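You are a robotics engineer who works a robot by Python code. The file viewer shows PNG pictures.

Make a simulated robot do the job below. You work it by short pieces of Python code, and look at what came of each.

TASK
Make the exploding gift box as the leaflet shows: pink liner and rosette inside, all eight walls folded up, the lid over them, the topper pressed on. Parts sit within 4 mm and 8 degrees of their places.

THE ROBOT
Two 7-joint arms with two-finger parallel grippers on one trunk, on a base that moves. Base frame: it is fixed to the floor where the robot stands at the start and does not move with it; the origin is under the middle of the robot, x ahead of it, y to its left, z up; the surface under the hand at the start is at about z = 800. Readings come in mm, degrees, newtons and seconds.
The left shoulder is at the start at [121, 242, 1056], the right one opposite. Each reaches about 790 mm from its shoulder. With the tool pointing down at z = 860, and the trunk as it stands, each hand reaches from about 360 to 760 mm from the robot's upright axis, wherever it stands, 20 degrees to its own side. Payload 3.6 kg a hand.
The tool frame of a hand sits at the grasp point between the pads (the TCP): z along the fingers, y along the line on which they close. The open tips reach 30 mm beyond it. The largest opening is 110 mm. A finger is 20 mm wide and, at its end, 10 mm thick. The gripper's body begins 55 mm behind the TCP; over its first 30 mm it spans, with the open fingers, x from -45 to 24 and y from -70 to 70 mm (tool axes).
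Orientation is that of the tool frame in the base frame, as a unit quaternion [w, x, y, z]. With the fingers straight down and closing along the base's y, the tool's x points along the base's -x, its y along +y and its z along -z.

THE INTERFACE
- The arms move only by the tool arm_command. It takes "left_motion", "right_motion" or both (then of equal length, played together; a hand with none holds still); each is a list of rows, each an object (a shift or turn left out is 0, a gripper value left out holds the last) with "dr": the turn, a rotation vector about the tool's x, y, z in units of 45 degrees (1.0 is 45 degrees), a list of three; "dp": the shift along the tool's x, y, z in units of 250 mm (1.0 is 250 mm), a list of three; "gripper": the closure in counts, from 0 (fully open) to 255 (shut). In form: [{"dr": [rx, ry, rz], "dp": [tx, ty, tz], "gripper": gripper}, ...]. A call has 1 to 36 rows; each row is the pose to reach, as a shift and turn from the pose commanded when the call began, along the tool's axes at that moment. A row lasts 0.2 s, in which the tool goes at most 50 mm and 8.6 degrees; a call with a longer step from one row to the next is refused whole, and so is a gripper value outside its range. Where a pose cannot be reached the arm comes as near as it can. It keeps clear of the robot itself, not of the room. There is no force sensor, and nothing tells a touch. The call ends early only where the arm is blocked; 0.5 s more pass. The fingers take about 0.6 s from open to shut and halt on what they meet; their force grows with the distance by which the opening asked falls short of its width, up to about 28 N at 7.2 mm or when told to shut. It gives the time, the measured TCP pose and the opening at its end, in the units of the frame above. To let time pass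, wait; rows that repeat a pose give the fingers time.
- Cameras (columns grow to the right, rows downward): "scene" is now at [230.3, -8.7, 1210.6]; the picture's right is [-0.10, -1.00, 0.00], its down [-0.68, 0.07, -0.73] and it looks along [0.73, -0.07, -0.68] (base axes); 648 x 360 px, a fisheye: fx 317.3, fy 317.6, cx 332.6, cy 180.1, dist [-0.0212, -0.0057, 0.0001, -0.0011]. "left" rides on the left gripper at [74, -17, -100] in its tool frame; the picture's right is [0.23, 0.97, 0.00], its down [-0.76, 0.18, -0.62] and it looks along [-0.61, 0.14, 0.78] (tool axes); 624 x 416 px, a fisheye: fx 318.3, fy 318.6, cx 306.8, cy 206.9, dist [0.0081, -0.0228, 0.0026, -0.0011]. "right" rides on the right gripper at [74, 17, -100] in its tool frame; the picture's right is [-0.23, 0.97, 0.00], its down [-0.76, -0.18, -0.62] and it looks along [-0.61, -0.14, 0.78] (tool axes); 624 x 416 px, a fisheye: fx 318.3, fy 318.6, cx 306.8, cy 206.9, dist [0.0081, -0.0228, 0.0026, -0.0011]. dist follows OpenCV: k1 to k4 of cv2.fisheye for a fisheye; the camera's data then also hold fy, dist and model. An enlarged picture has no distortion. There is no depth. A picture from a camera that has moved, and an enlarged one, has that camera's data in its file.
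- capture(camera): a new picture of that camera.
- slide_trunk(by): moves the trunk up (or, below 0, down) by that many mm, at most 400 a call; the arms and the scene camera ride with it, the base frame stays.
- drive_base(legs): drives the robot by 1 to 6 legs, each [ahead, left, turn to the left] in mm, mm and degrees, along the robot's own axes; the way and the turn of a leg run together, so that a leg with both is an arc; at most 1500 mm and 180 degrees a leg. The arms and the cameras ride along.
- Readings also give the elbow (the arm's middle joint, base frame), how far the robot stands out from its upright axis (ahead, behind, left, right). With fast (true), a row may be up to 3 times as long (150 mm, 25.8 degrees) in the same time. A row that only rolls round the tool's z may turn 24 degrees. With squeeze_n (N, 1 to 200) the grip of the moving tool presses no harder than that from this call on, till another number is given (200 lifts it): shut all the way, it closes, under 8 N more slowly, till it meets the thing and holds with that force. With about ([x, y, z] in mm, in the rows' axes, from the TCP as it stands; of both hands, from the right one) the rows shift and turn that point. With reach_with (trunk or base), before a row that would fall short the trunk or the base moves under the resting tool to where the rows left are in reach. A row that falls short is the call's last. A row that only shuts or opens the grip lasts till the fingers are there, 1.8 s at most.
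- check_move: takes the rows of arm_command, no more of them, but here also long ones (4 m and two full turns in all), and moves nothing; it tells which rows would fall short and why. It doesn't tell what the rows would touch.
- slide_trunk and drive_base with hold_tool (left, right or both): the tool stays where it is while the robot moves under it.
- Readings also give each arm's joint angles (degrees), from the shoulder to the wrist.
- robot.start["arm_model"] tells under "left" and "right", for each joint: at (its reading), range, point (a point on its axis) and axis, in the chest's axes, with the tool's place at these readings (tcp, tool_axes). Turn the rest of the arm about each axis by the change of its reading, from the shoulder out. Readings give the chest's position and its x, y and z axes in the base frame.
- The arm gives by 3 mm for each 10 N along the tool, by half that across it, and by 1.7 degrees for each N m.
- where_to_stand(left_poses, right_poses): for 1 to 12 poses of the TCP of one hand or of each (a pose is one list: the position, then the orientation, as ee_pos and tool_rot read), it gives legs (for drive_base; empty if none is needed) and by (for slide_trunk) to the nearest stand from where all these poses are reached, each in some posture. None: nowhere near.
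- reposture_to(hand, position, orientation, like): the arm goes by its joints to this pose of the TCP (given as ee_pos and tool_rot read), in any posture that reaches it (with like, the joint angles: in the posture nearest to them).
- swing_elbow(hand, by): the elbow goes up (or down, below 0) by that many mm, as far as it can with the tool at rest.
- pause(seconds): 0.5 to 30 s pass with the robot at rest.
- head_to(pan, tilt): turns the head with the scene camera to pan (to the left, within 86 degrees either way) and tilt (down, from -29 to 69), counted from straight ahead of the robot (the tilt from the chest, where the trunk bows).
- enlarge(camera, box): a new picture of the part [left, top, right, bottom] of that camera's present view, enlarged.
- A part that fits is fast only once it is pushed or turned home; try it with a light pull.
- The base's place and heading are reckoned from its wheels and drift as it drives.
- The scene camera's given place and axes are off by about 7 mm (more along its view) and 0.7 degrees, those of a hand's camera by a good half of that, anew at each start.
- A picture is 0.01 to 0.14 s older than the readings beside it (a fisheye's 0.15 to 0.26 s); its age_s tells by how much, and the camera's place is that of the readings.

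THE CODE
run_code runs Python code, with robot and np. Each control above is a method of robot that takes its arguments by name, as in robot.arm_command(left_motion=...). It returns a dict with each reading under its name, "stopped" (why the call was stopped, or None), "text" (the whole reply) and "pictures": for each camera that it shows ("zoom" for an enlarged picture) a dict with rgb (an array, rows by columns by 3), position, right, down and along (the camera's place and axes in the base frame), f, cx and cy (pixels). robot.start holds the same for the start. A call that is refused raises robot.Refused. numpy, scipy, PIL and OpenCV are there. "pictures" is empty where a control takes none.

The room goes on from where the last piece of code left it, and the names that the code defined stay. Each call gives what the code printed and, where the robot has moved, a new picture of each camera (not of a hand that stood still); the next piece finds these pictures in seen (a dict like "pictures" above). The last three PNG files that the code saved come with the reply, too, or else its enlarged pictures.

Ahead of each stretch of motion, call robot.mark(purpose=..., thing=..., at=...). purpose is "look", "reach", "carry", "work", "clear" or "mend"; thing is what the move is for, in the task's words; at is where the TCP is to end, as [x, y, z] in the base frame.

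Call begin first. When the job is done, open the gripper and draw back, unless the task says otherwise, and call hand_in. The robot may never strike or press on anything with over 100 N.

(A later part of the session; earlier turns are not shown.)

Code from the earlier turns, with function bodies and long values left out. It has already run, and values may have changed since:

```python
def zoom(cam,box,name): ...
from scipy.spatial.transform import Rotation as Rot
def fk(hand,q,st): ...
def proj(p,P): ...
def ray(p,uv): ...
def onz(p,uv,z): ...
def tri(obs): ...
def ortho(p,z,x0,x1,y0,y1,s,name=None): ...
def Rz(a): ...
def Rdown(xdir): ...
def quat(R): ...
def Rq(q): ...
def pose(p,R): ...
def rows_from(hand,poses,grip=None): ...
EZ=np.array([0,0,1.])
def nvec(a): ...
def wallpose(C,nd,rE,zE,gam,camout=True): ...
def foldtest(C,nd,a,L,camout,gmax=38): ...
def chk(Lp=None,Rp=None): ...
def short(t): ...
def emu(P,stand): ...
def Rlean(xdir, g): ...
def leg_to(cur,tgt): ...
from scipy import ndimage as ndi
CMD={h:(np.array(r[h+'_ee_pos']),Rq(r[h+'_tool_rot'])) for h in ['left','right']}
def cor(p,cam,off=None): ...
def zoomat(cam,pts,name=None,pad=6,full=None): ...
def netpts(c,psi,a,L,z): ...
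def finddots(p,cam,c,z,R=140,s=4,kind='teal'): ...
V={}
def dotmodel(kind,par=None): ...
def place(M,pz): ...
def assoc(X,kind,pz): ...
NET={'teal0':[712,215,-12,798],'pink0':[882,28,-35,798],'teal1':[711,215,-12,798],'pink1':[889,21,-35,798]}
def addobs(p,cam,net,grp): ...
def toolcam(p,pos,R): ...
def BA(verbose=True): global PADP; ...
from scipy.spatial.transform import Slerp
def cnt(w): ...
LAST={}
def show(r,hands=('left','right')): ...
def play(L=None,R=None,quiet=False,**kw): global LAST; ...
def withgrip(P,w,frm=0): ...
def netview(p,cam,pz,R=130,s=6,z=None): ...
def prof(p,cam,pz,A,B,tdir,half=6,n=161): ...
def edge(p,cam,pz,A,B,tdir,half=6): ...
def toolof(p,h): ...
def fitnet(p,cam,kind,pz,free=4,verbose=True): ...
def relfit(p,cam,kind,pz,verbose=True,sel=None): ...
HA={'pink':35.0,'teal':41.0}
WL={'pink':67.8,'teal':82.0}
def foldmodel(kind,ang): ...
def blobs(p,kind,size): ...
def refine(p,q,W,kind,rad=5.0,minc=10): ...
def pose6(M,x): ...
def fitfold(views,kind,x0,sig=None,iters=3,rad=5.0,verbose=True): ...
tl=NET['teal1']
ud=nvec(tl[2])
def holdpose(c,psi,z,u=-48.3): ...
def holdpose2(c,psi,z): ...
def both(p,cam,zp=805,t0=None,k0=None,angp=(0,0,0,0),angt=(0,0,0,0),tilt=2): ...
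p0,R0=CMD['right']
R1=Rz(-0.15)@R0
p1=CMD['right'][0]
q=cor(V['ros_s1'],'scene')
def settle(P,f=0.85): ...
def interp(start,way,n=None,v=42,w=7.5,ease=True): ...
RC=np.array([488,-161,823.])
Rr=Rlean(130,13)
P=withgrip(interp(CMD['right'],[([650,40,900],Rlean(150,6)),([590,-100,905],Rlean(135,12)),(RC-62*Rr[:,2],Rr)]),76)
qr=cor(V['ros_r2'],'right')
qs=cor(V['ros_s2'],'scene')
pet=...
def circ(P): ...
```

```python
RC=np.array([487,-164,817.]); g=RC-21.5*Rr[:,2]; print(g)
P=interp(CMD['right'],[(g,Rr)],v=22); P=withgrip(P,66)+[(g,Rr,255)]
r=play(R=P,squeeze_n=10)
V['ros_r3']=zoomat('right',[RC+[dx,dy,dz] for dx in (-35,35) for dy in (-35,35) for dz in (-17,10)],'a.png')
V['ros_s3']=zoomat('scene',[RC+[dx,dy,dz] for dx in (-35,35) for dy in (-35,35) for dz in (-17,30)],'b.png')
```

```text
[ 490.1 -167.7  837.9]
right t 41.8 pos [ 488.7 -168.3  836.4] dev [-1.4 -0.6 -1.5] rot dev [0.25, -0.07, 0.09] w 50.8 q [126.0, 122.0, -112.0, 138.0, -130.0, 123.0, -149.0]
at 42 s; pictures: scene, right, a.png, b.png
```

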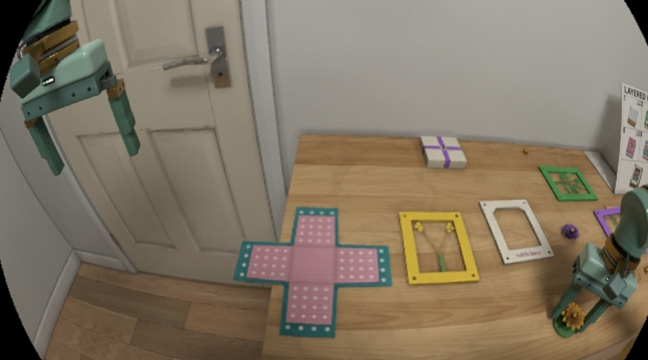

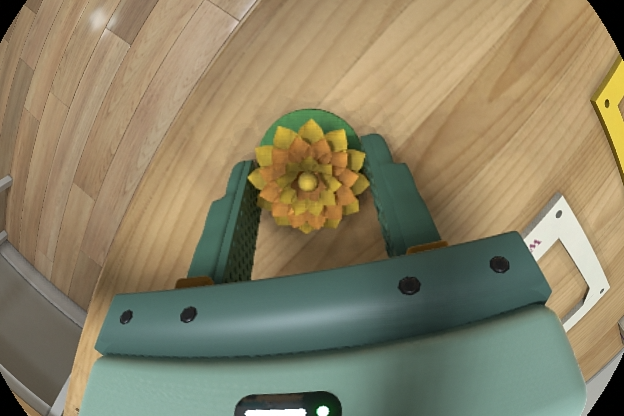

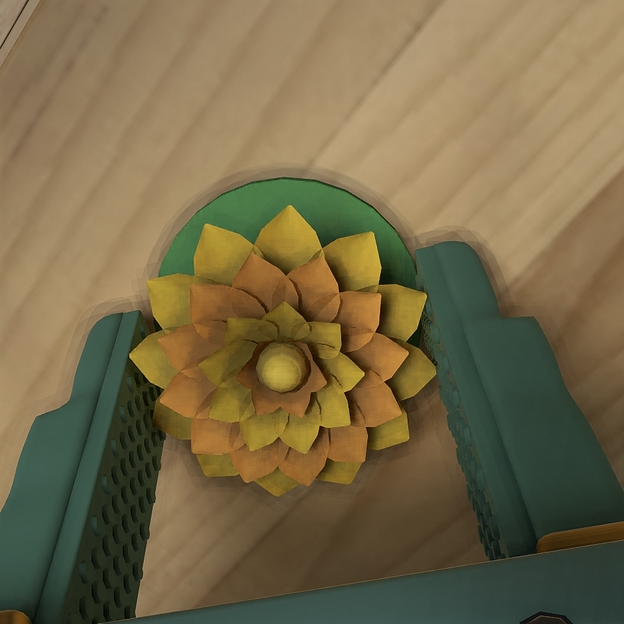

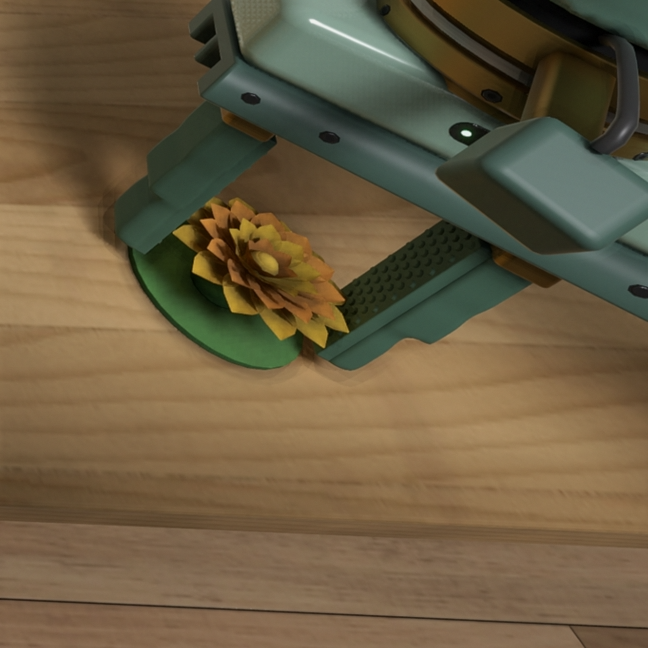

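```python
qr=cor(V['ros_r3'],'right'); pt,Rt_=toolof(V['ros_r3'],'right')
zt=pt[2]-836.8
disc=[(159,275),(175,235),(215,198),(285,177),(345,190),(390,222),(414,262)]
c,rad=circ([onz(qr,uv,802+zt) for uv in disc]); print(c,rad,pt)
pet=[(289,205),(372,231),(427,293),(437,372),(409,439),(349,483),(277,496),(206,476),(155,427),(128,356),(148,279),(204,223)]
print(circ([onz(qr,uv,819+zt) for uv in pet]))
ROS_T=Rt_.T@(np.array([c[0],c[1],800+zt])-pt); print('rosette foot in tool',ROS_T)
Rp=Rlean(78,13); ctr=np.array([712.2,216.4,803.0])
tp=ctr-Rp@ROS_T; print(tp)
robot.mark(purpose="carry",thing="rosette",at=tp.tolist())
p0,R0=CMD['right']
P=interp(CMD['right'],[(p0+[4,3,35],R0),([590,-90,885],Rlean(120,13)),([665,60,880],Rlean(95,13)),(tp+[-3,-12,28],Rp),(tp+[0,0,7],Rp)],v=38)
print(len(P),chk(None,P))
r=play(R=P)
V['r15']=zoomat('right',netpts(tl[:2],tl[2],41,82,803),'a.png')
V['s15']=zoomat('scene',netpts(tl[:2],tl[2],41,82,803),'b.png')
V['l15']=zoomat('left',netpts(tl[:2],tl[2],41,82,803),'c.png')
```

```text
[485.07, -164.39] 26.61 [ 488.4 -169.4  838.9]
([486.36, -167.55], np.float64(28.15))
rosette foot in tool [-2.5  0.6 37.2]
[710.4 210.8 839.8]
16 every row is in reach
right t 45.5 pos [708.7 213.  846.5] dev [-1.7  2.2 -0.3] rot dev [0.06, 0.03, 0.24] w 50.8 q [119.0, 30.0, -110.0, 111.0, -105.0, 71.0, -15.0]
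at 45 s; pictures: scene, right, a.png, b.png, c.png
```

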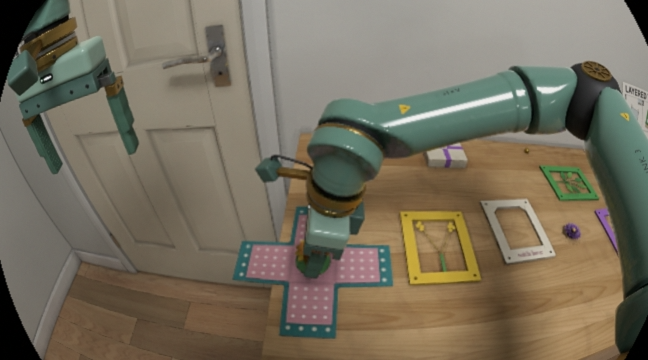

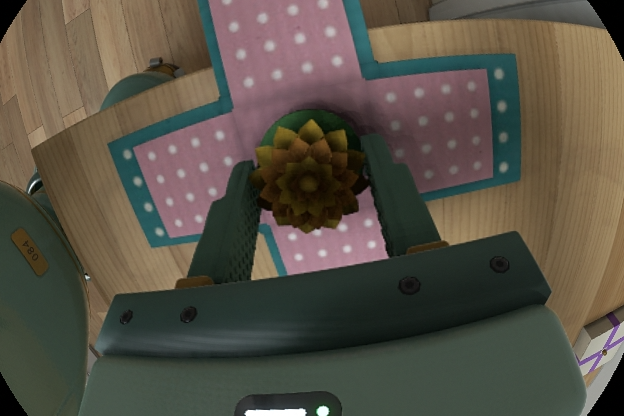

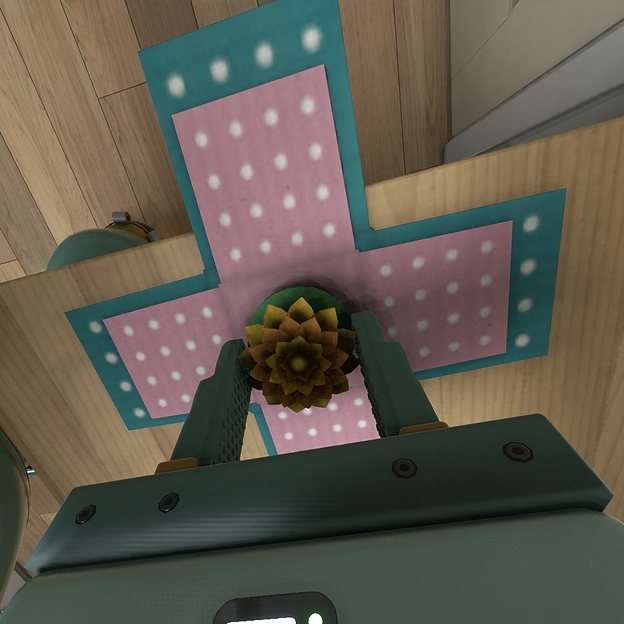

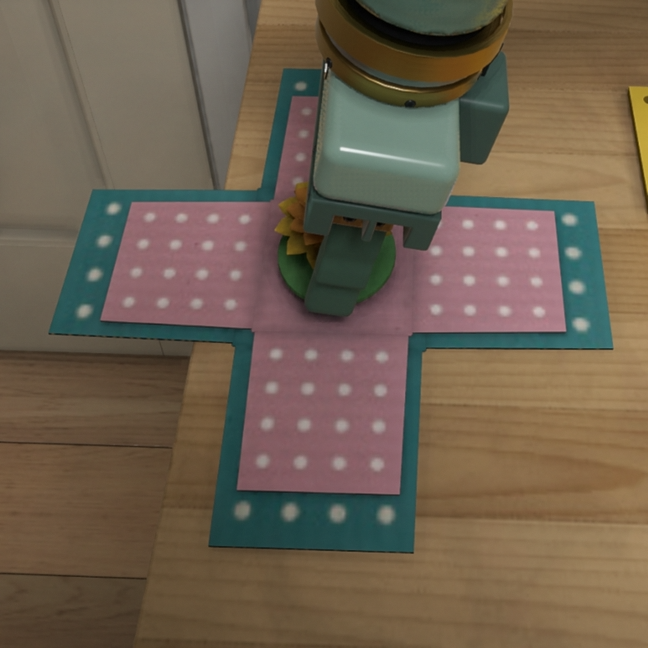

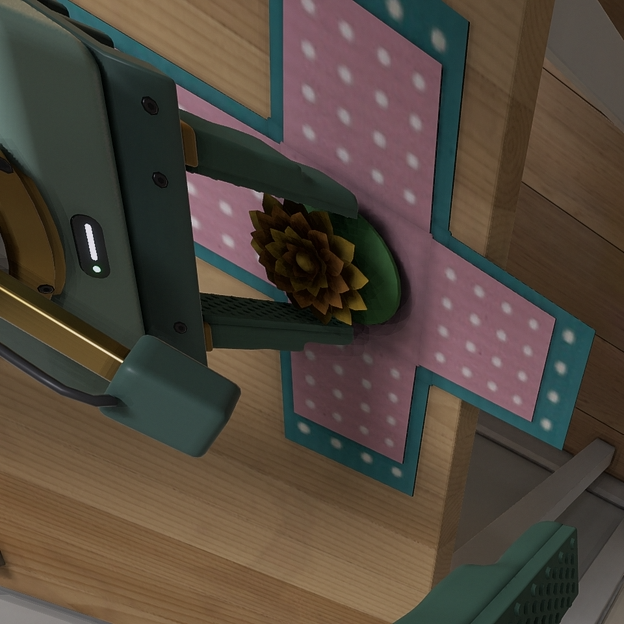

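```python
NET['pink3']=np.array([711.8,216.0,-11.85,803]); 
pc,Rc=relfit(V['r15'],'right','pink',NET['pink3'])
foot=CMD['right'][0]+CMD['right'][1]@ROS_T
print('foot in net',Rc.T@(foot-pc))
xs=fitnet(V['s15'],'scene','pink',NET['pink3']); xl=fitnet(V['l15'],'left','pink',NET['pink3'])
hs=(Rc.T@(foot-pc))[2]+2
c,rad=circ([onz(cor(V['s15'],'scene'),uv,xs[3]+hs) for uv in [(279,258),(284,278),(303,297),(362,296),(385,280),(394,256)]]); print(Rz(-xs[2])[:2,:2]@(np.array(c)-xs[:2]),rad)
c,rad=circ([onz(cor(V['l15'],'left'),uv,xl[3]+hs) for uv in [(362,213),(385,245),(397,280),(394,310),(372,324)]]); print(Rz(-xl[2])[:2,:2]@(np.array(c)-xl[:2]),rad)
```

```text
rel pink right n 49 rms 0.1 | net(cmd frame) [712.71, 215.94, 801.59] [-11.95, 0.07, -0.39] | tips in net [-1.21, 1.08, 16.0] | world [710.71, 216.12, -11.86, 803.18, -0.12, 0.23]
foot in net [-0.6  0.3  8.4]
fit pink scene [711.05, 216.31, -11.77, 802.92] n 49 rms 0.09
fit pink left [711.0, 216.29, -11.89, 802.31] n 48 rms 0.3
[-1.5 -0.6] 26.3
[-1.6 -2.3] 28.67
at 45 s; pictures: none, as the robot has not moved
```

```python
p0,R0=CMD['right']; vd=nvec(tl[2]+90)
p1=p0+ud*1.2+vd*0.4-[0,0,8.6]
P=[(p0+(p1-p0)*[1,1,0.5],R0),(p0+(p1-p0)*[1,1,0.85],R0),(p1,R0),(p1,R0)]
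r=play(R=P)
robot.mark(purpose="clear",thing="rosette",at=(p1-40*R0[:,2]).tolist())
r=play(R=[(p1,R0,cnt(64)),(p1-8*R0[:,2],R0),(p1-26*R0[:,2],R0),(p1-38*R0[:,2],R0),(p1-40*R0[:,2],R0)])
V['r16']=zoomat('right',netpts(tl[:2],tl[2],41,82,803),'a.png')
V['s16']=zoomat('scene',netpts(tl[:2],tl[2],41,82,803),'b.png')
V['l16']=zoomat('left',netpts(tl[:2],tl[2],41,82,803),'c.png')
both(V['r16'],'right',802.5,tilt=.05); xp,xt=both(V['s16'],'scene',802.5,tilt=.05)
```

```text
right t 46.4 pos [710.4 211.5 840.4] dev [-1.2  0.6  2.2] rot dev [0.14, -0.07, 0.31] w 50.8 q [118.0, 30.0, -111.0, 110.0, -105.0, 70.0, -14.0]
right t 48.1 pos [708.3 203.  878.1] dev [-1.5  0.9  0.9] rot dev [0.22, -0.11, -0.18] w 63.5 q [123.0, 32.0, -109.0, 112.0, -102.0, 74.0, -17.0]
pink pose [710.02, 215.3, -11.85, 804.11, 0.15, -0.09] walls [-0.0, -0.0, 0.0, 0.0] n [[14, 16, 11, 16]] med res 0.07 shift []
teal pose [710.53, 215.68, -12.0, 802.56, -0.01, -0.01] walls [0.0, 0.0, -0.0, 0.0] n [[4, 4, 4, 0]] med res 0.06 shift []
right pink in teal frame [-0.43, -0.47, 1.55] 0.14
pink pose [711.31, 216.13, -11.77, 802.97, 0.0, 0.03] walls [-0.0, 0.0, -0.0, 0.0] n [[4, 16, 16, 16]] med res 0.06 shift []
teal pose [711.58, 216.51, -11.94, 801.62, 0.01, 0.03] walls [-0.0, 0.0, -0.0, -0.0] n [[1, 4, 4, 4]] med res 0.03 shift []
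scene pink in teal frame [-0.18, -0.43, 1.34] 0.17
at 48 s; pictures: scene, right, a.png, b.png, c.png
```

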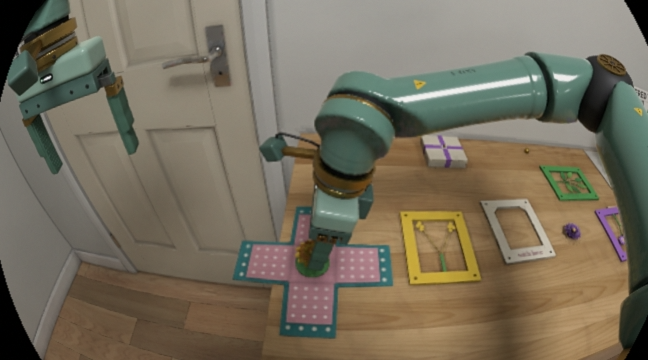

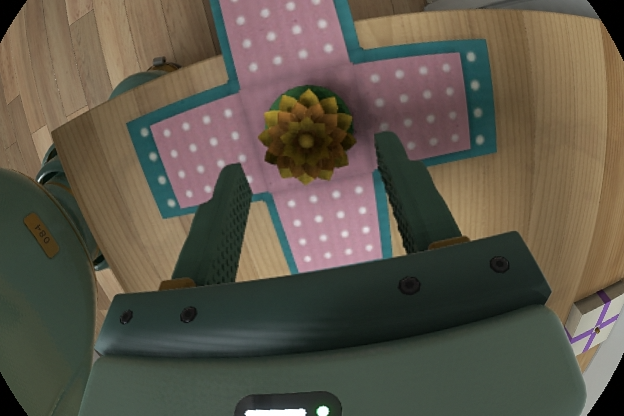

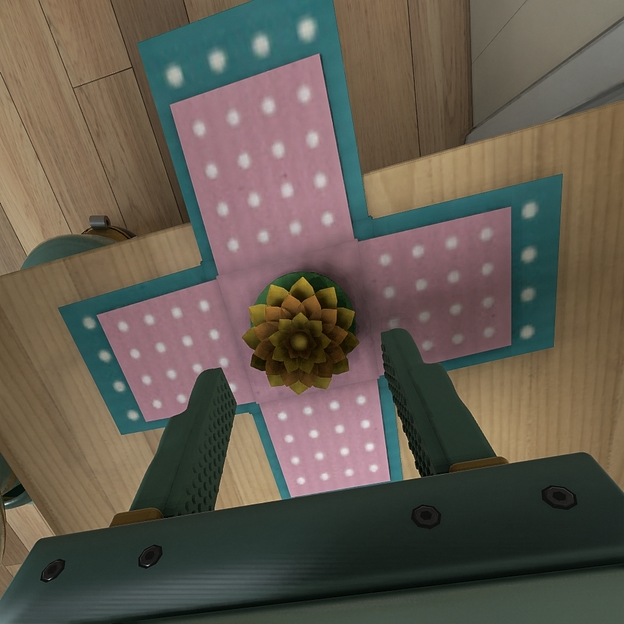

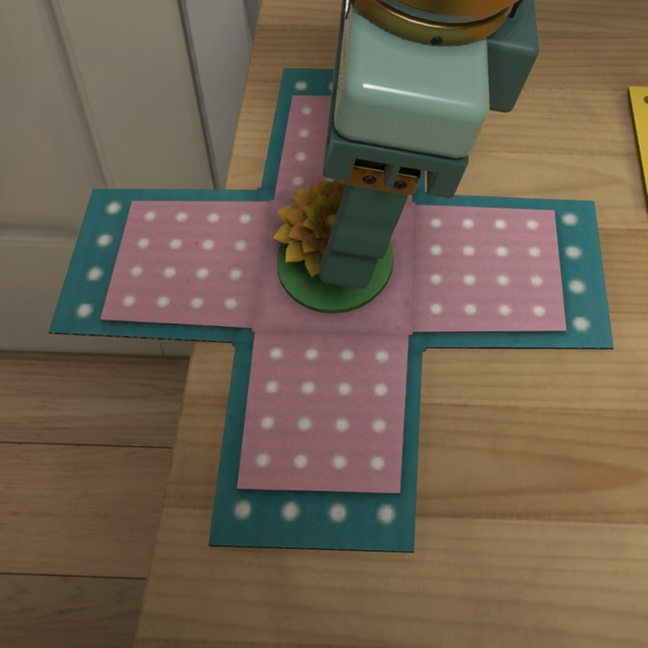

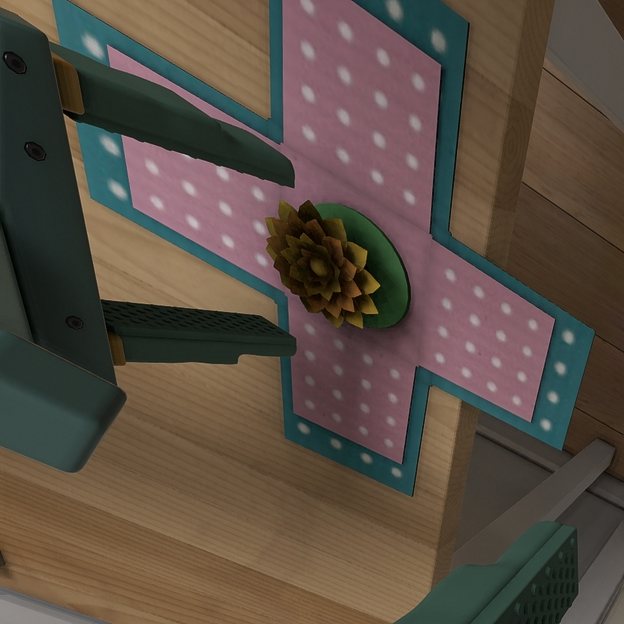

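```python
c,rad=circ([onz(cor(V['s16'],'scene'),uv,xp[3]+2) for uv in [(277,262),(285,286),(305,302),(335,309),(368,300),(386,283),(392,260)]]); print('rosette in liner',Rz(-xp[2])[:2,:2]@(np.array(c)-xp[:2]),rad)
PSI=-11.85; CP=np.array([711.5,216.1,801.5])   # liner centre, at its underside
Lh=wallpose(CP,PSI+90,107.5,7,0,True); Rh=wallpose(CP,PSI-90,107.5,7,0,False)
robot.mark(purpose="reach",thing="pink walls",at=Rh[0].tolist())
n=18
PL=withgrip(interp(CMD['left'],[(Lh[0]+[3,12,45],Rz(12)@Lh[1]),Lh],n=n),26)
PR=withgrip(interp(CMD['right'],[(Rh[0]+[2,10,32],Rh[1]),Rh],n=8),26,2); PR+=[PR[-1]]*(n-8)
print(chk(PL,PR))
r=play(L=PL,R=PR,squeeze_n=200)
def shots(tag,z=803,c=None,psi=None,a=41,L=82):
    c=tl[:2] if c is None else c; psi=tl[2] if psi is None else psi
    for cam,nm in (('left','a.png'),('right','b.png'),('scene','c.png')):
        V[cam[0]+tag]=zoomat(cam,netpts(c,psi,a,L,z),nm)
shots('17')
```

```text
rosette in liner [0.8 0.5] 26.7
every row is in reach
left t 52.6 pos [734.8 329.1 840.1] dev [-0.8 -2.   1.6] rot dev [0.22, -0.27, 0.08] w 25.7 q [87.0, 16.0, -70.0, 93.0, 119.0, -132.0, 12.0]
right t 52.6 pos [685.5 100.8 838.4] dev [-1.9 -0.3 -0.1] rot dev [-0.02, -0.16, 0.24] w 25.5 q [127.0, 41.0, -121.0, 120.0, -108.0, 80.0, -22.0]
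at 53 s; pictures: scene, right, left, a.png, b.png, c.png
```

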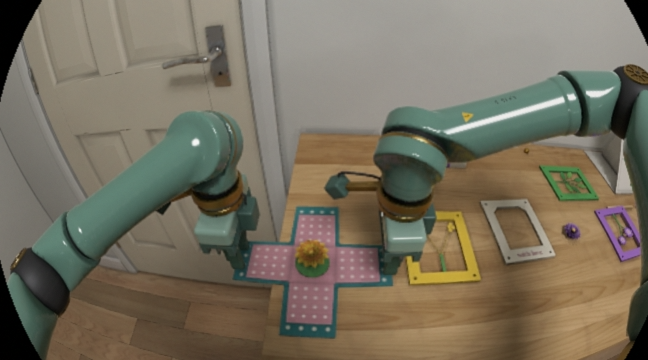

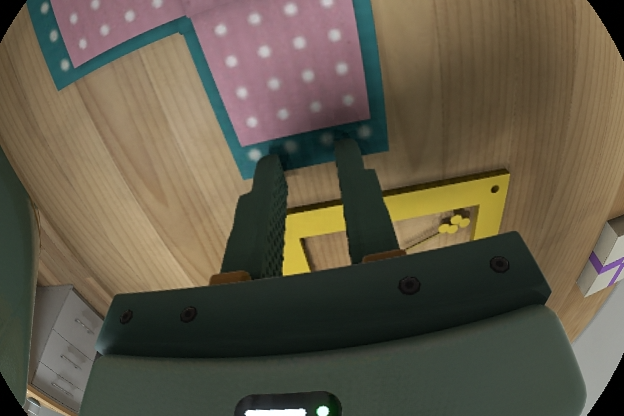

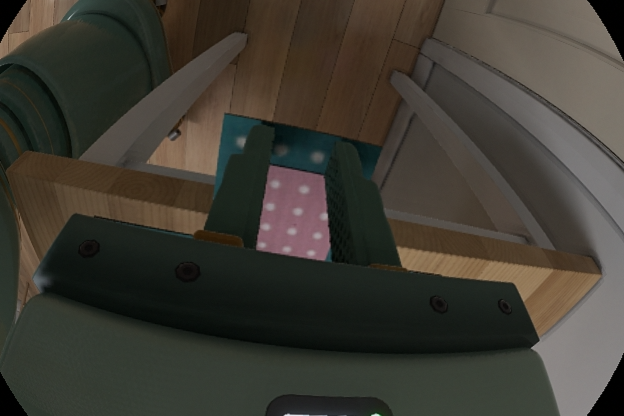

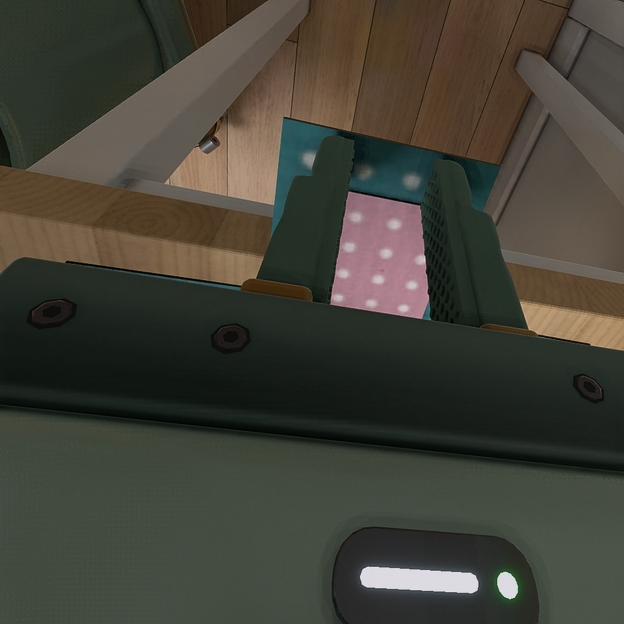

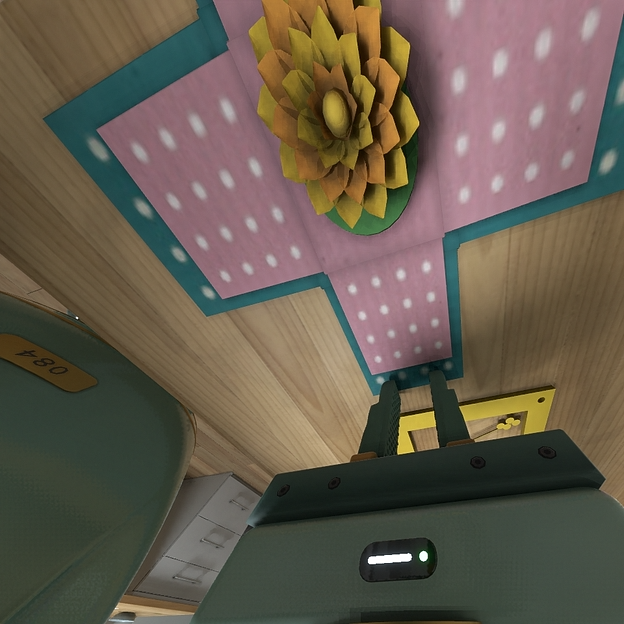

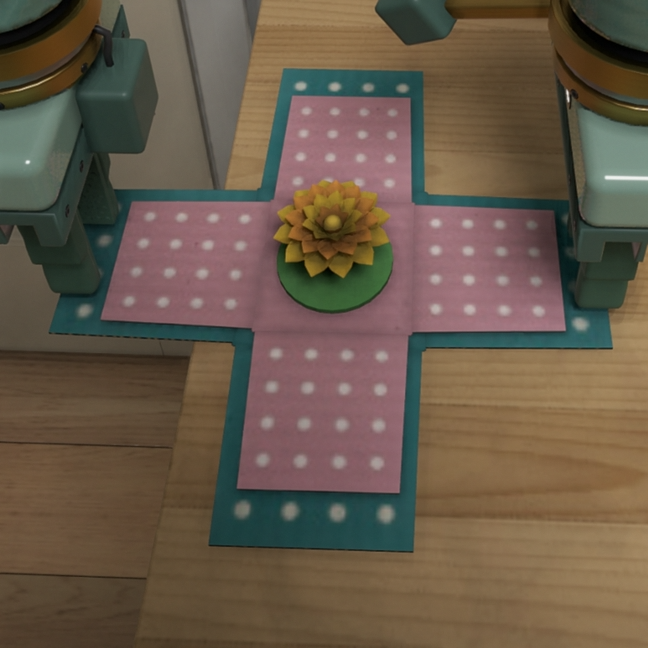

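```python
ET={'left':np.array([-10,0,30.]),'right':np.array([10,0,30.])}
def wallpts(x,kind,k,m=6):
    n=nvec(90*k);t=nvec(90*k+90);a=HA[kind];th=np.radians(x[6+k]); e=n*np.cos(th)+EZ*np.sin(th)
    return pose6(np.array([n*a+e*d+t*s*(a+m) for d in (0,WL[kind]+22) for s in (-1,1)]),x)
def handrel(h,kind,k,x0,name=None,wsig=0.01,tilt=0.15):
    p=zoomat(h,wallpts(np.array(x0,float),kind,k),name)
    sg=[6,6,3,6,tilt,tilt,.01,.01,.01,.01]; sg[6+k]=wsig
    x=fitfold([(p,h)],kind,x0,sig=sg,rad=5.5,iters=4)
    pt,Rt=toolof(p,h); E=pt+Rt@ET[h]; Rn=Rz(x[2]+90*k)
    d=Rn.T@(E-x[[0,1,3]]); yaw=np.degrees(np.arctan2(*(Rn.T@Rt[:,1])[[0,1]]))
    print(h,'E: r %.2f lat %.2f above top %.2f'%tuple(d),'yaw',round(((yaw+90)%180)-90,2))
    return d,x
XP=np.array([711.5,216.1,PSI,803,0,0,0,0,0,0.])
dL,_=handrel('left','pink',1,XP,'a.png'); dR,_=handrel('right','pink',3,XP,'b.png')
```

```text
pink pose [711.31, 214.0, -11.93, 801.82, -0.0, 0.01] walls [0.0, 0.0, 0.0, 0.0] n [[0, 4, 0, 0]] med res 0.02 shift []
left E: r 106.77 lat 0.12 above top 7.06 yaw -0.27
pink pose [712.13, 214.58, -11.76, 802.75, 0.05, -0.02] walls [0.0, 0.0, 0.0, 0.0] n [[0, 0, 0, 15]] med res 0.04 shift []
right E: r 107.52 lat -1.78 above top 5.95 yaw 0.11
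at 53 s; pictures: a.png, b.png
```

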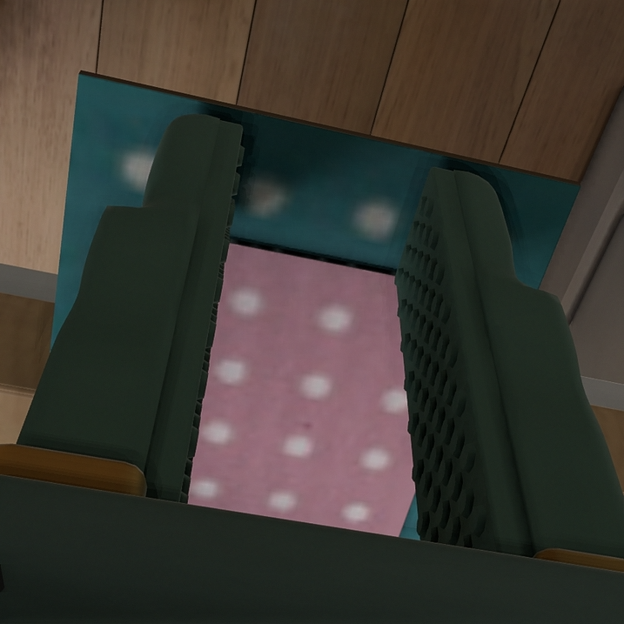

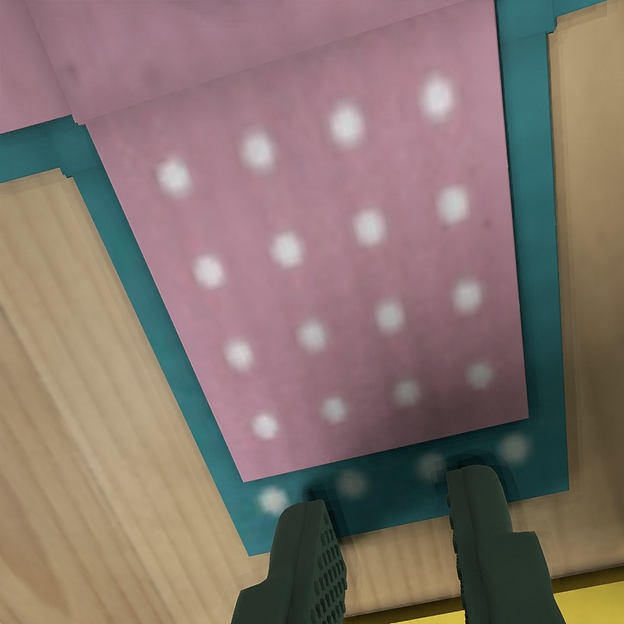

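```python
def refine(p,q,W,kind,rad=5.0,minc=10):
    im=p['rgb'].astype(float); g=im[...,0] if kind=='teal' else im[...,1]; uv=proj(q,W); out=[]
    bgm=(im[...,1]>im[...,0]*1.25) if kind=='teal' else ((im[...,2]>im[...,1]*0.98)&(im[...,0]>im[...,1]*1.08))
    gs=ndi.gaussian_filter(g,0.8)
    for i,(u,v) in enumerate(uv):
        dep=(W[i]-q['position'])@q['along']
        if dep<20: continue
        sc=q['f']/dep; w=int(max(4,rad*sc)); u0,v0=int(round(u)),int(round(v))
        if u0<w or v0<w or u0+w>=g.shape[1] or v0+w>=g.shape[0]: continue
        sl=(slice(v0-w,v0+w+1),slice(u0-w,u0+w+1)); pt=gs[sl]; bm=bgm[sl]
        if bm.mean()<0.4: continue
        bg=np.median(pt[bm]); top=pt.max()
        if top-bg<minc: continue
        lab,n=ndi.label(pt>bg+0.45*(top-bg)); cs=ndi.center_of_mass(pt-bg,lab,range(1,n+1))
        j=int(np.argmin([np.hypot(c[0]-w,c[1]-w) for c in cs])); m=lab==j+1
        if m[0].any() or m[-1].any() or m[:,0].any() or m[:,-1].any() or m.sum()<(0.9*sc)**2: continue
        ring=ndi.binary_dilation(m,iterations=max(1,int(0.7*sc)))&~m
        if (pt[ring]<bg-0.5*(top-bg)).mean()>0.03: continue
        out.append((i,u0-w+cs[j][1],v0-w+cs[j][0]))
    o=np.array(out).reshape(-1,3); return o[:,0].astype(int),o[:,1:]
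dL,_=handrel('left','pink',1,XP+[0,-2,0,-1,0,0,0,0,0,0]); dR,_=handrel('right','pink',3,XP)
ND={'left':PSI+90,'right':PSI-90}
def biasof(h,d,rc,zc,top=1.5):
    return nvec(ND[h])*(d[0]-rc)+nvec(ND[h]+90)*d[1]+EZ*(d[2]+top-zc)
BI={'left':biasof('left',dL,107.5,7),'right':biasof('right',dR,107.5,7)}; print(BI)
def hp(h,rE,zE,gam,C=None):
    p,R=wallpose(CP if C is None else C,ND[h],rE,zE,gam,h=='left'); return (p-BI[h],R)
PL=interp(CMD['left'],[hp('left',104.6,-0.3,-0.7)],n=4);PR=interp(CMD['right'],[hp('right',104.6,-0.4,-0.7)],n=4)
r=play(L=PL+PL[-1:],R=PR+PR[-1:])
dL,_=handrel('left','pink',1,XP,'a.png'); dR,_=handrel('right','pink',3,XP,'b.png')
V['s18']=zoomat('scene',netpts(tl[:2],tl[2],41,82,803),'c.png')
```

```text
pink pose [711.33, 214.45, -11.83, 802.19, -0.0, 0.14] walls [0.0, 0.0, 0.0, 0.0] n [[0, 10, 0, 0]] med res 0.05 shift []
left E: r 106.32 lat -0.14 above top 6.69 yaw -0.17
pink pose [712.12, 214.58, -11.76, 802.71, 0.06, -0.01] walls [0.0, 0.0, 0.0, 0.0] n [[0, 0, 0, 16]] med res 0.05 shift []
right E: r 107.52 lat -1.78 above top 5.98 yaw 0.11
{'left': array([-0.1, -1.2,  1.2]), 'right': array([-1.7,  0.3,  0.5])}
left t 53.7 pos [735.  328.2 830.8] dev [-0.1 -0.9  0.7] rot dev [-0.04, 0.08, 0.24] w 25.7 q [85.0, 16.0, -70.0, 92.0, 118.0, -133.0, 13.0]
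right t 53.7 pos [688.  104.1 831.2] dev [-1.8  0.1  0.5] rot dev [0.11, -0.17, 0.08] w 25.4 q [126.0, 40.0, -121.0, 119.0, -108.0, 80.0, -22.0]
pink pose [710.31, 215.31, -11.84, 802.78, 0.0, 0.06] walls [0.0, 0.0, 0.0, 0.0] n [[0, 7, 0, 0]] med res 0.03 shift []
left E: r 104.09 lat -0.25 above top -1.37 yaw -0.19
pink pose [710.09, 216.67, -11.72, 803.51, 0.07, 0.0] walls [0.0, 0.0, 0.0, -0.0] n [[0, 0, 0, 16]] med res 0.05 shift []
right E: r 105.25 lat 0.85 above top -1.24 yaw 0.13
at 54 s; pictures: scene, right, left, a.png, b.png, c.png
```

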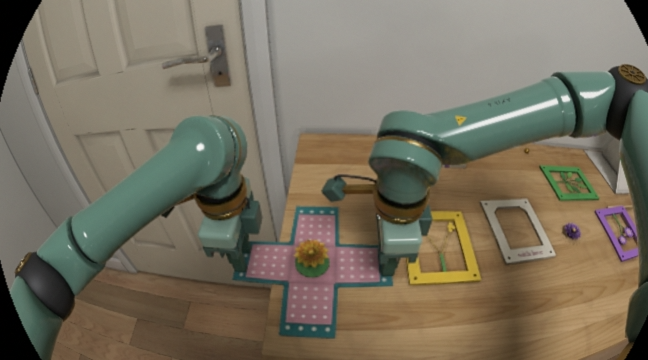

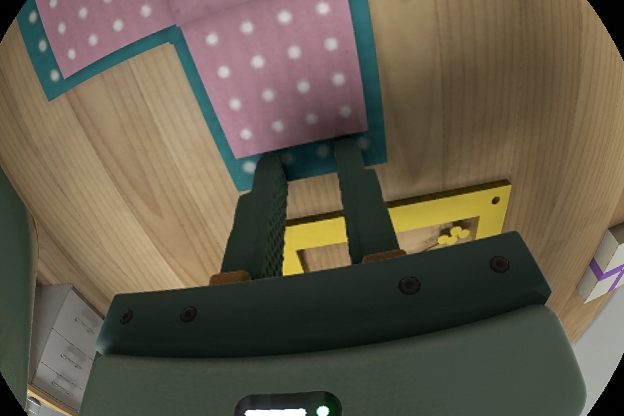

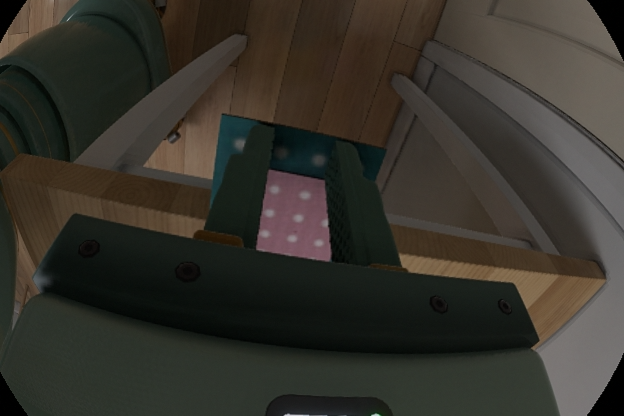

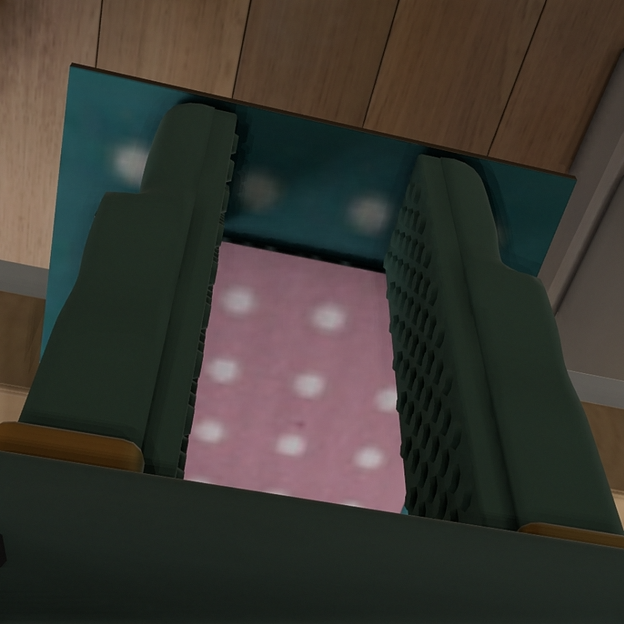

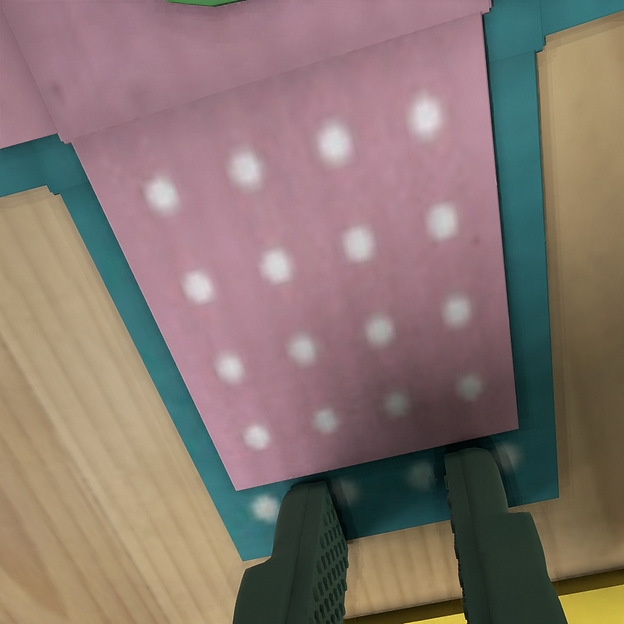

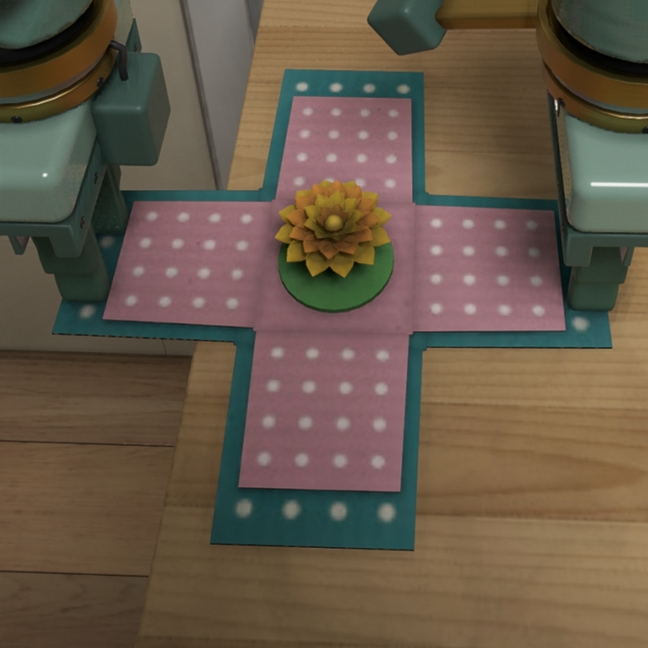

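```python
BI['left']=BI['left']+nvec(ND['left'])*(dL[0]-104.6); BI['right']=BI['right']+nvec(ND['right'])*(dR[0]-104.6)
def arc(h,kind,th,itf,gam,C=None,dz=0):
    rho=WL[kind]-itf; t=np.radians(th)
    return hp(h,HA[kind]+rho*np.cos(t)+0.75*np.sin(t),rho*np.sin(t)+dz,gam,C)
robot.mark(purpose="work",thing="pink walls",at=arc('right','pink',110,15,35)[0].tolist())
def two(f): return dict(L=f('left'),R=f('right'))
r=play(**two(lambda h:[arc(h,'pink',0,0,-0.7,dz=-0.3),arc(h,'pink',0,1.3,-0.7,dz=-0.3)]+[arc(h,'pink',t,1.3,-0.7) for t in (1,3,5.5,8,9,9)]))
V['s19']=zoomat('scene',netpts(tl[:2],tl[2],41,82,806),'c.png')
x=fitfold([(V['s19'],'scene')],'pink',XP+[0,0,0,3,0,0,0,5,0,5],sig=[5,5,3,8,3,3,1,10,1,10],iters=5)
p=zoomat('left',wallpts(x,'pink',1),'a.png');p=zoomat('right',wallpts(x,'pink',3),'b.png')
```

```text
left t 55.6 pos [734.1 326.6 841.9] dev [-0.3  0.7  1.1] rot dev [0.1, -0.1, 0.15] w 25.7 q [87.0, 15.0, -70.0, 92.0, 120.0, -133.0, 14.0]
right t 55.6 pos [689.2 108.  842.3] dev [-1.5 -0.3  0.8] rot dev [-0.18, 0.19, 0.08] w 25.5 q [127.0, 39.0, -120.0, 118.0, -106.0, 82.0, -23.0]
pink pose [712.5, 216.4, -11.71, 801.41, -0.26, 0.15] walls [-0.0, 9.2, 0.2, 9.9] n [[15, 16, 16, 16]] med res 0.05 shift []
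at 56 s; pictures: scene, right, left, c.png, a.png, b.png
```

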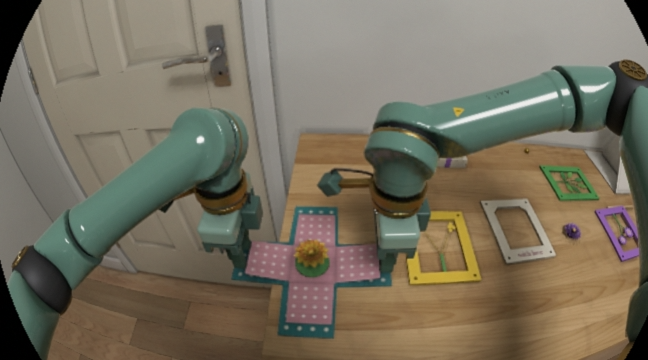

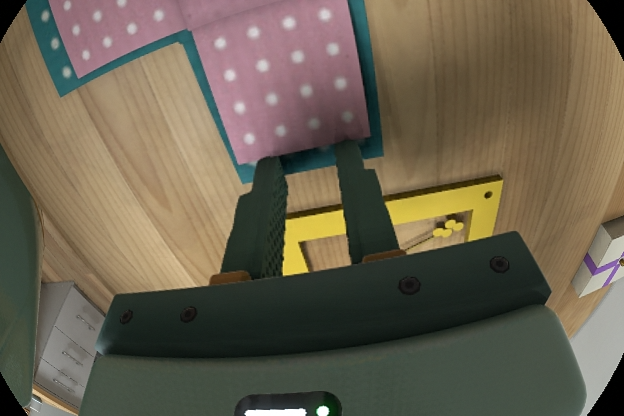

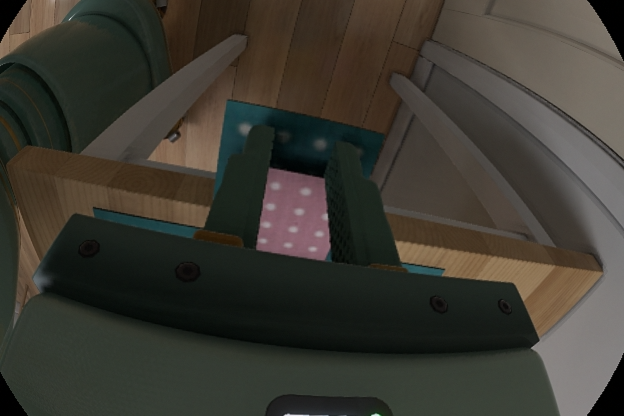

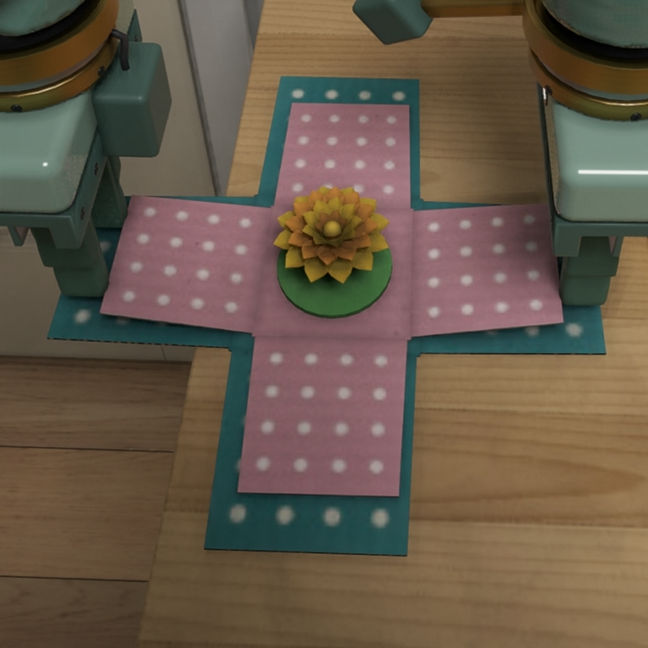

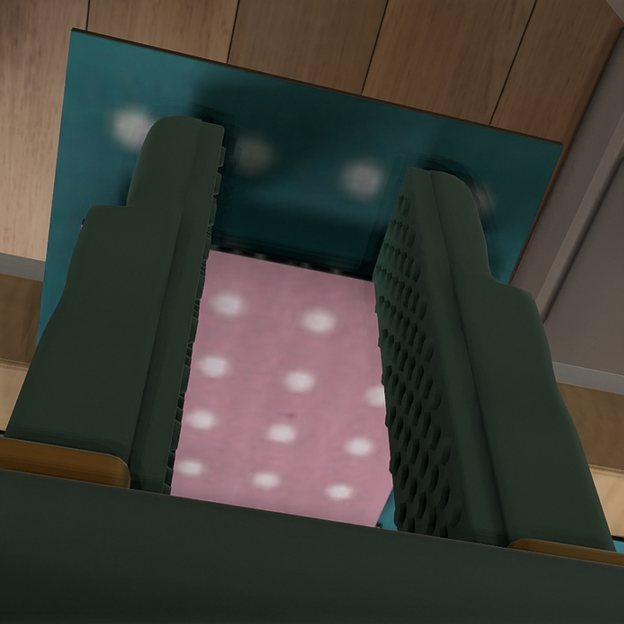

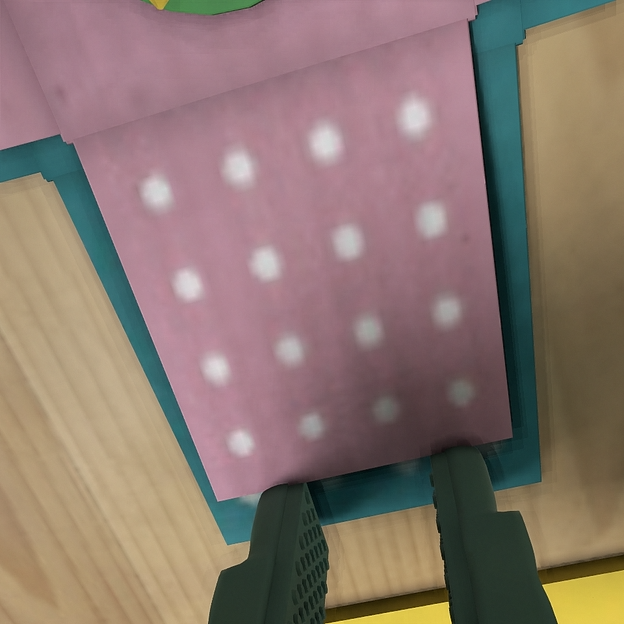

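```python
def teal_off(p,cam,xp,angt=(0,0,0,0)):
    xt=fitfold([(p,cam)],'teal',np.r_[xp[0],xp[1],xp[2],xp[3]-1.5,0,0,angt],sig=[9,9,9,.2,.05,.05,.01,.01,.01,.01],rad=6)
    d=Rz(-xt[2])@(xp[[0,1,3]]-xt[[0,1,3]]); print('pink in teal frame',d.round(2).tolist(),round(xp[2]-xt[2],2)); return xt
teal_off(V['s19'],'scene',x)
def gamf(t): return np.interp(t,[9,45,88],[-0.7,15,35])
def itff(t): return np.interp(t,[0,32,45,60,76],[1.3,1.4,2.8,7.5,14])
TH=[13,19,26,33,40,47,54,61,68,75,82,89,95,99,102,102]
mv=two(lambda h:[arc(h,'pink',t,itff(t),gamf(t)) for t in TH])
print(chk(mv['L'],mv['R']), chk([arc('left','pink',112,14,35)],[arc('right','pink',112,14,35)]))
r=play(**mv)
def boxpts(R=125,H=85,c=None): 
    c=CP if c is None else c
    return np.array([[c[0]+dx,c[1]+dy,z] for dx in (-R,R) for dy in (-R,R) for z in (800,800+H)])
V['s20']=zoomat('scene',boxpts(85,70),'c.png'); V['l20']=zoomat('left',boxpts(50,70),'a.png'); V['r20']=zoomat('right',boxpts(50,70),'b.png')
```

```text
teal pose [712.14, 218.53, -12.03, 801.15, -0.01, 0.01] walls [0.0, 0.0, 0.0, 0.0] n [[4, 1, 4, 2]] med res 0.04 shift []
pink in teal frame [0.79, -2.0, 0.27] 0.32
every row is in reach every row is in reach
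left t 58.9 pos [724.7 270.3 870.8] dev [ 2.7  3.6 -1. ] rot dev [0.83, -0.31, 0.09] w 25.7 q [73.0, 14.0, -49.0, 94.0, 118.0, -115.0, -3.0]
right t 58.9 pos [702.8 163.9 873.7] dev [-0.3 -3.6  1.2] rot dev [-0.22, 0.24, -0.17] w 25.5 q [114.0, 53.0, -106.0, 123.0, -101.0, 53.0, -19.0]
at 59 s; pictures: scene, right, left, c.png, a.png, b.png
```

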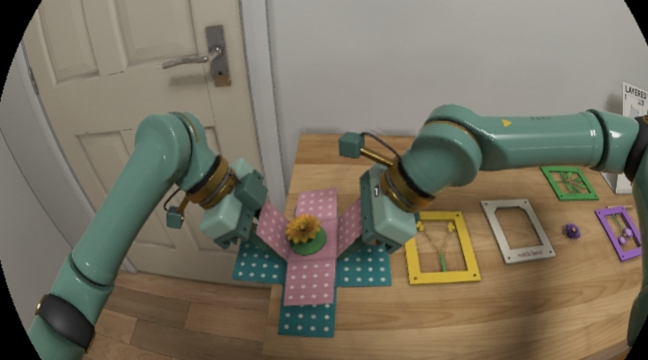

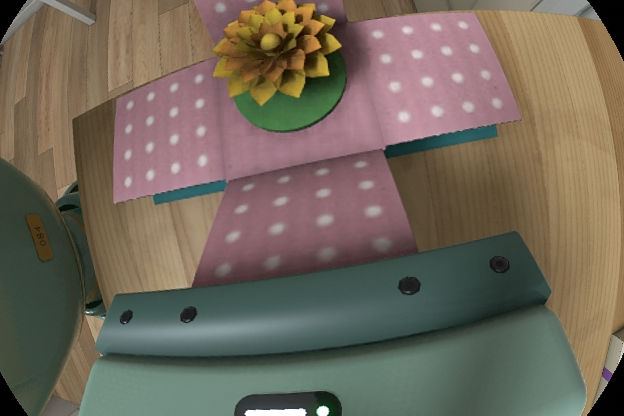

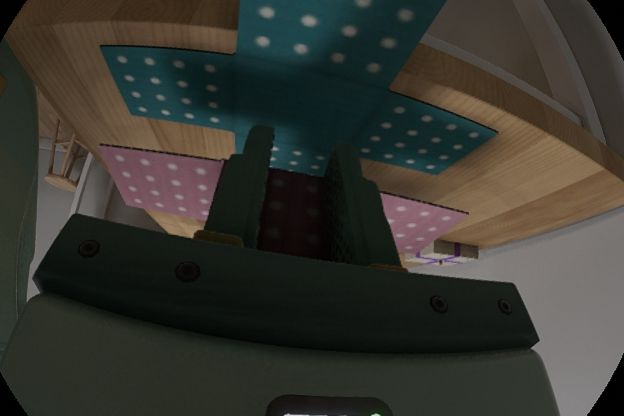

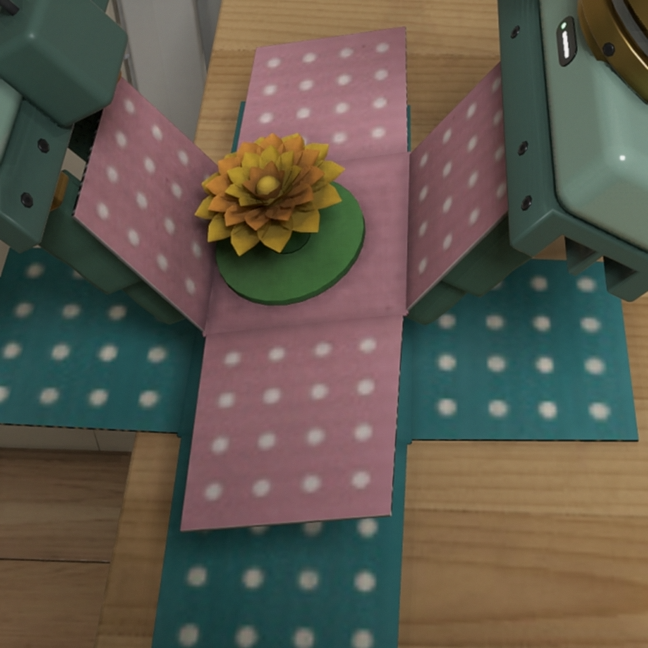

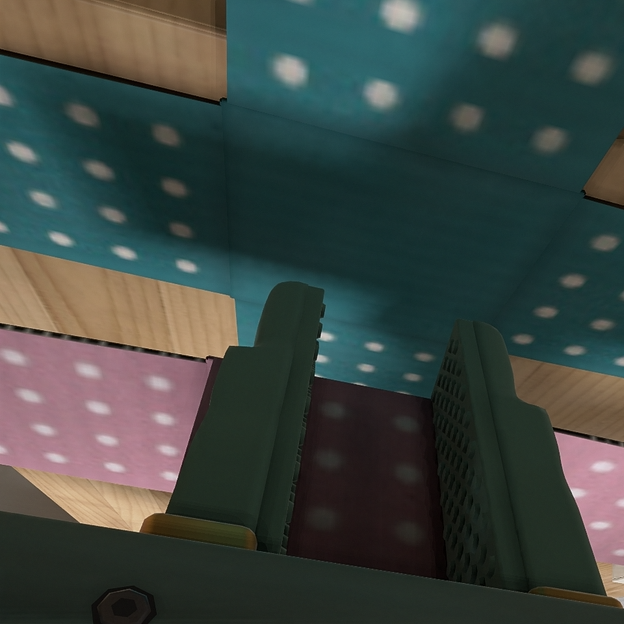

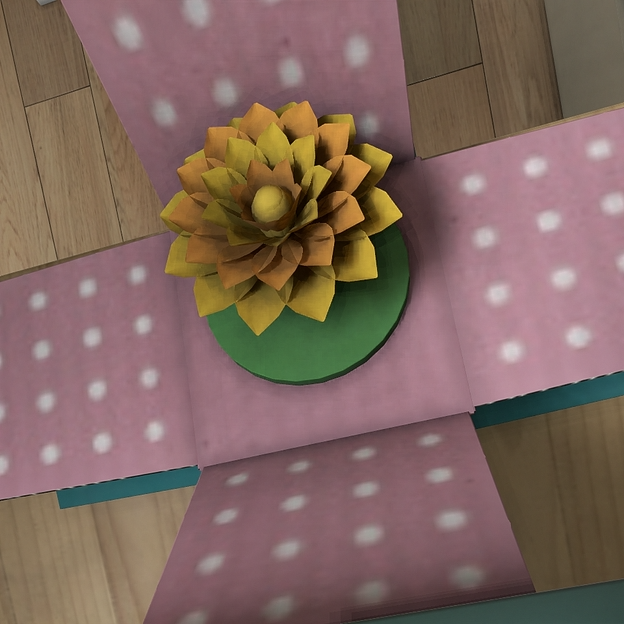

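```python
def Epos(h,r=None):
    r=r or LAST; return np.array(r[h+'_ee_pos'])+Rq(r[h+'_tool_rot'])@ET[h]
for h in ('left','right'): print(h,Rz(-PSI)@(Epos(h)-CP))
qs=cor(V['s20'],'scene'); qr=cor(V['r20'],'right')
cs={'near-left':((205,335),(163,233)),'near-right':((405,317),(201,468)),'far-right':((409,152),(473,413))}
for k,(a,b) in cs.items():
    X,e=tri([(qs,a),(qr,b)]); print(k,Rz(-PSI)@(X-CP),e)
X,e=tri([(qs,(266,185)),(qr,(268,204))]); print('bead',Rz(-PSI)@(X-CP),e)
```

```text
left [ 1.9 30.6 50.1]
right [  2.2 -27.6  53.2]
near-left [-34.6  29.6  53.4] [0.6 0.6]
near-right [-33.6 -37.5  65.5] [0.6 0.6]
far-right [ 37.4 -38.1  66.1] [0.9 0.9]
bead [ 1.7 10.6 88.4] [0.3 0.3]
at 59 s; pictures: none, as the robot has not moved
```

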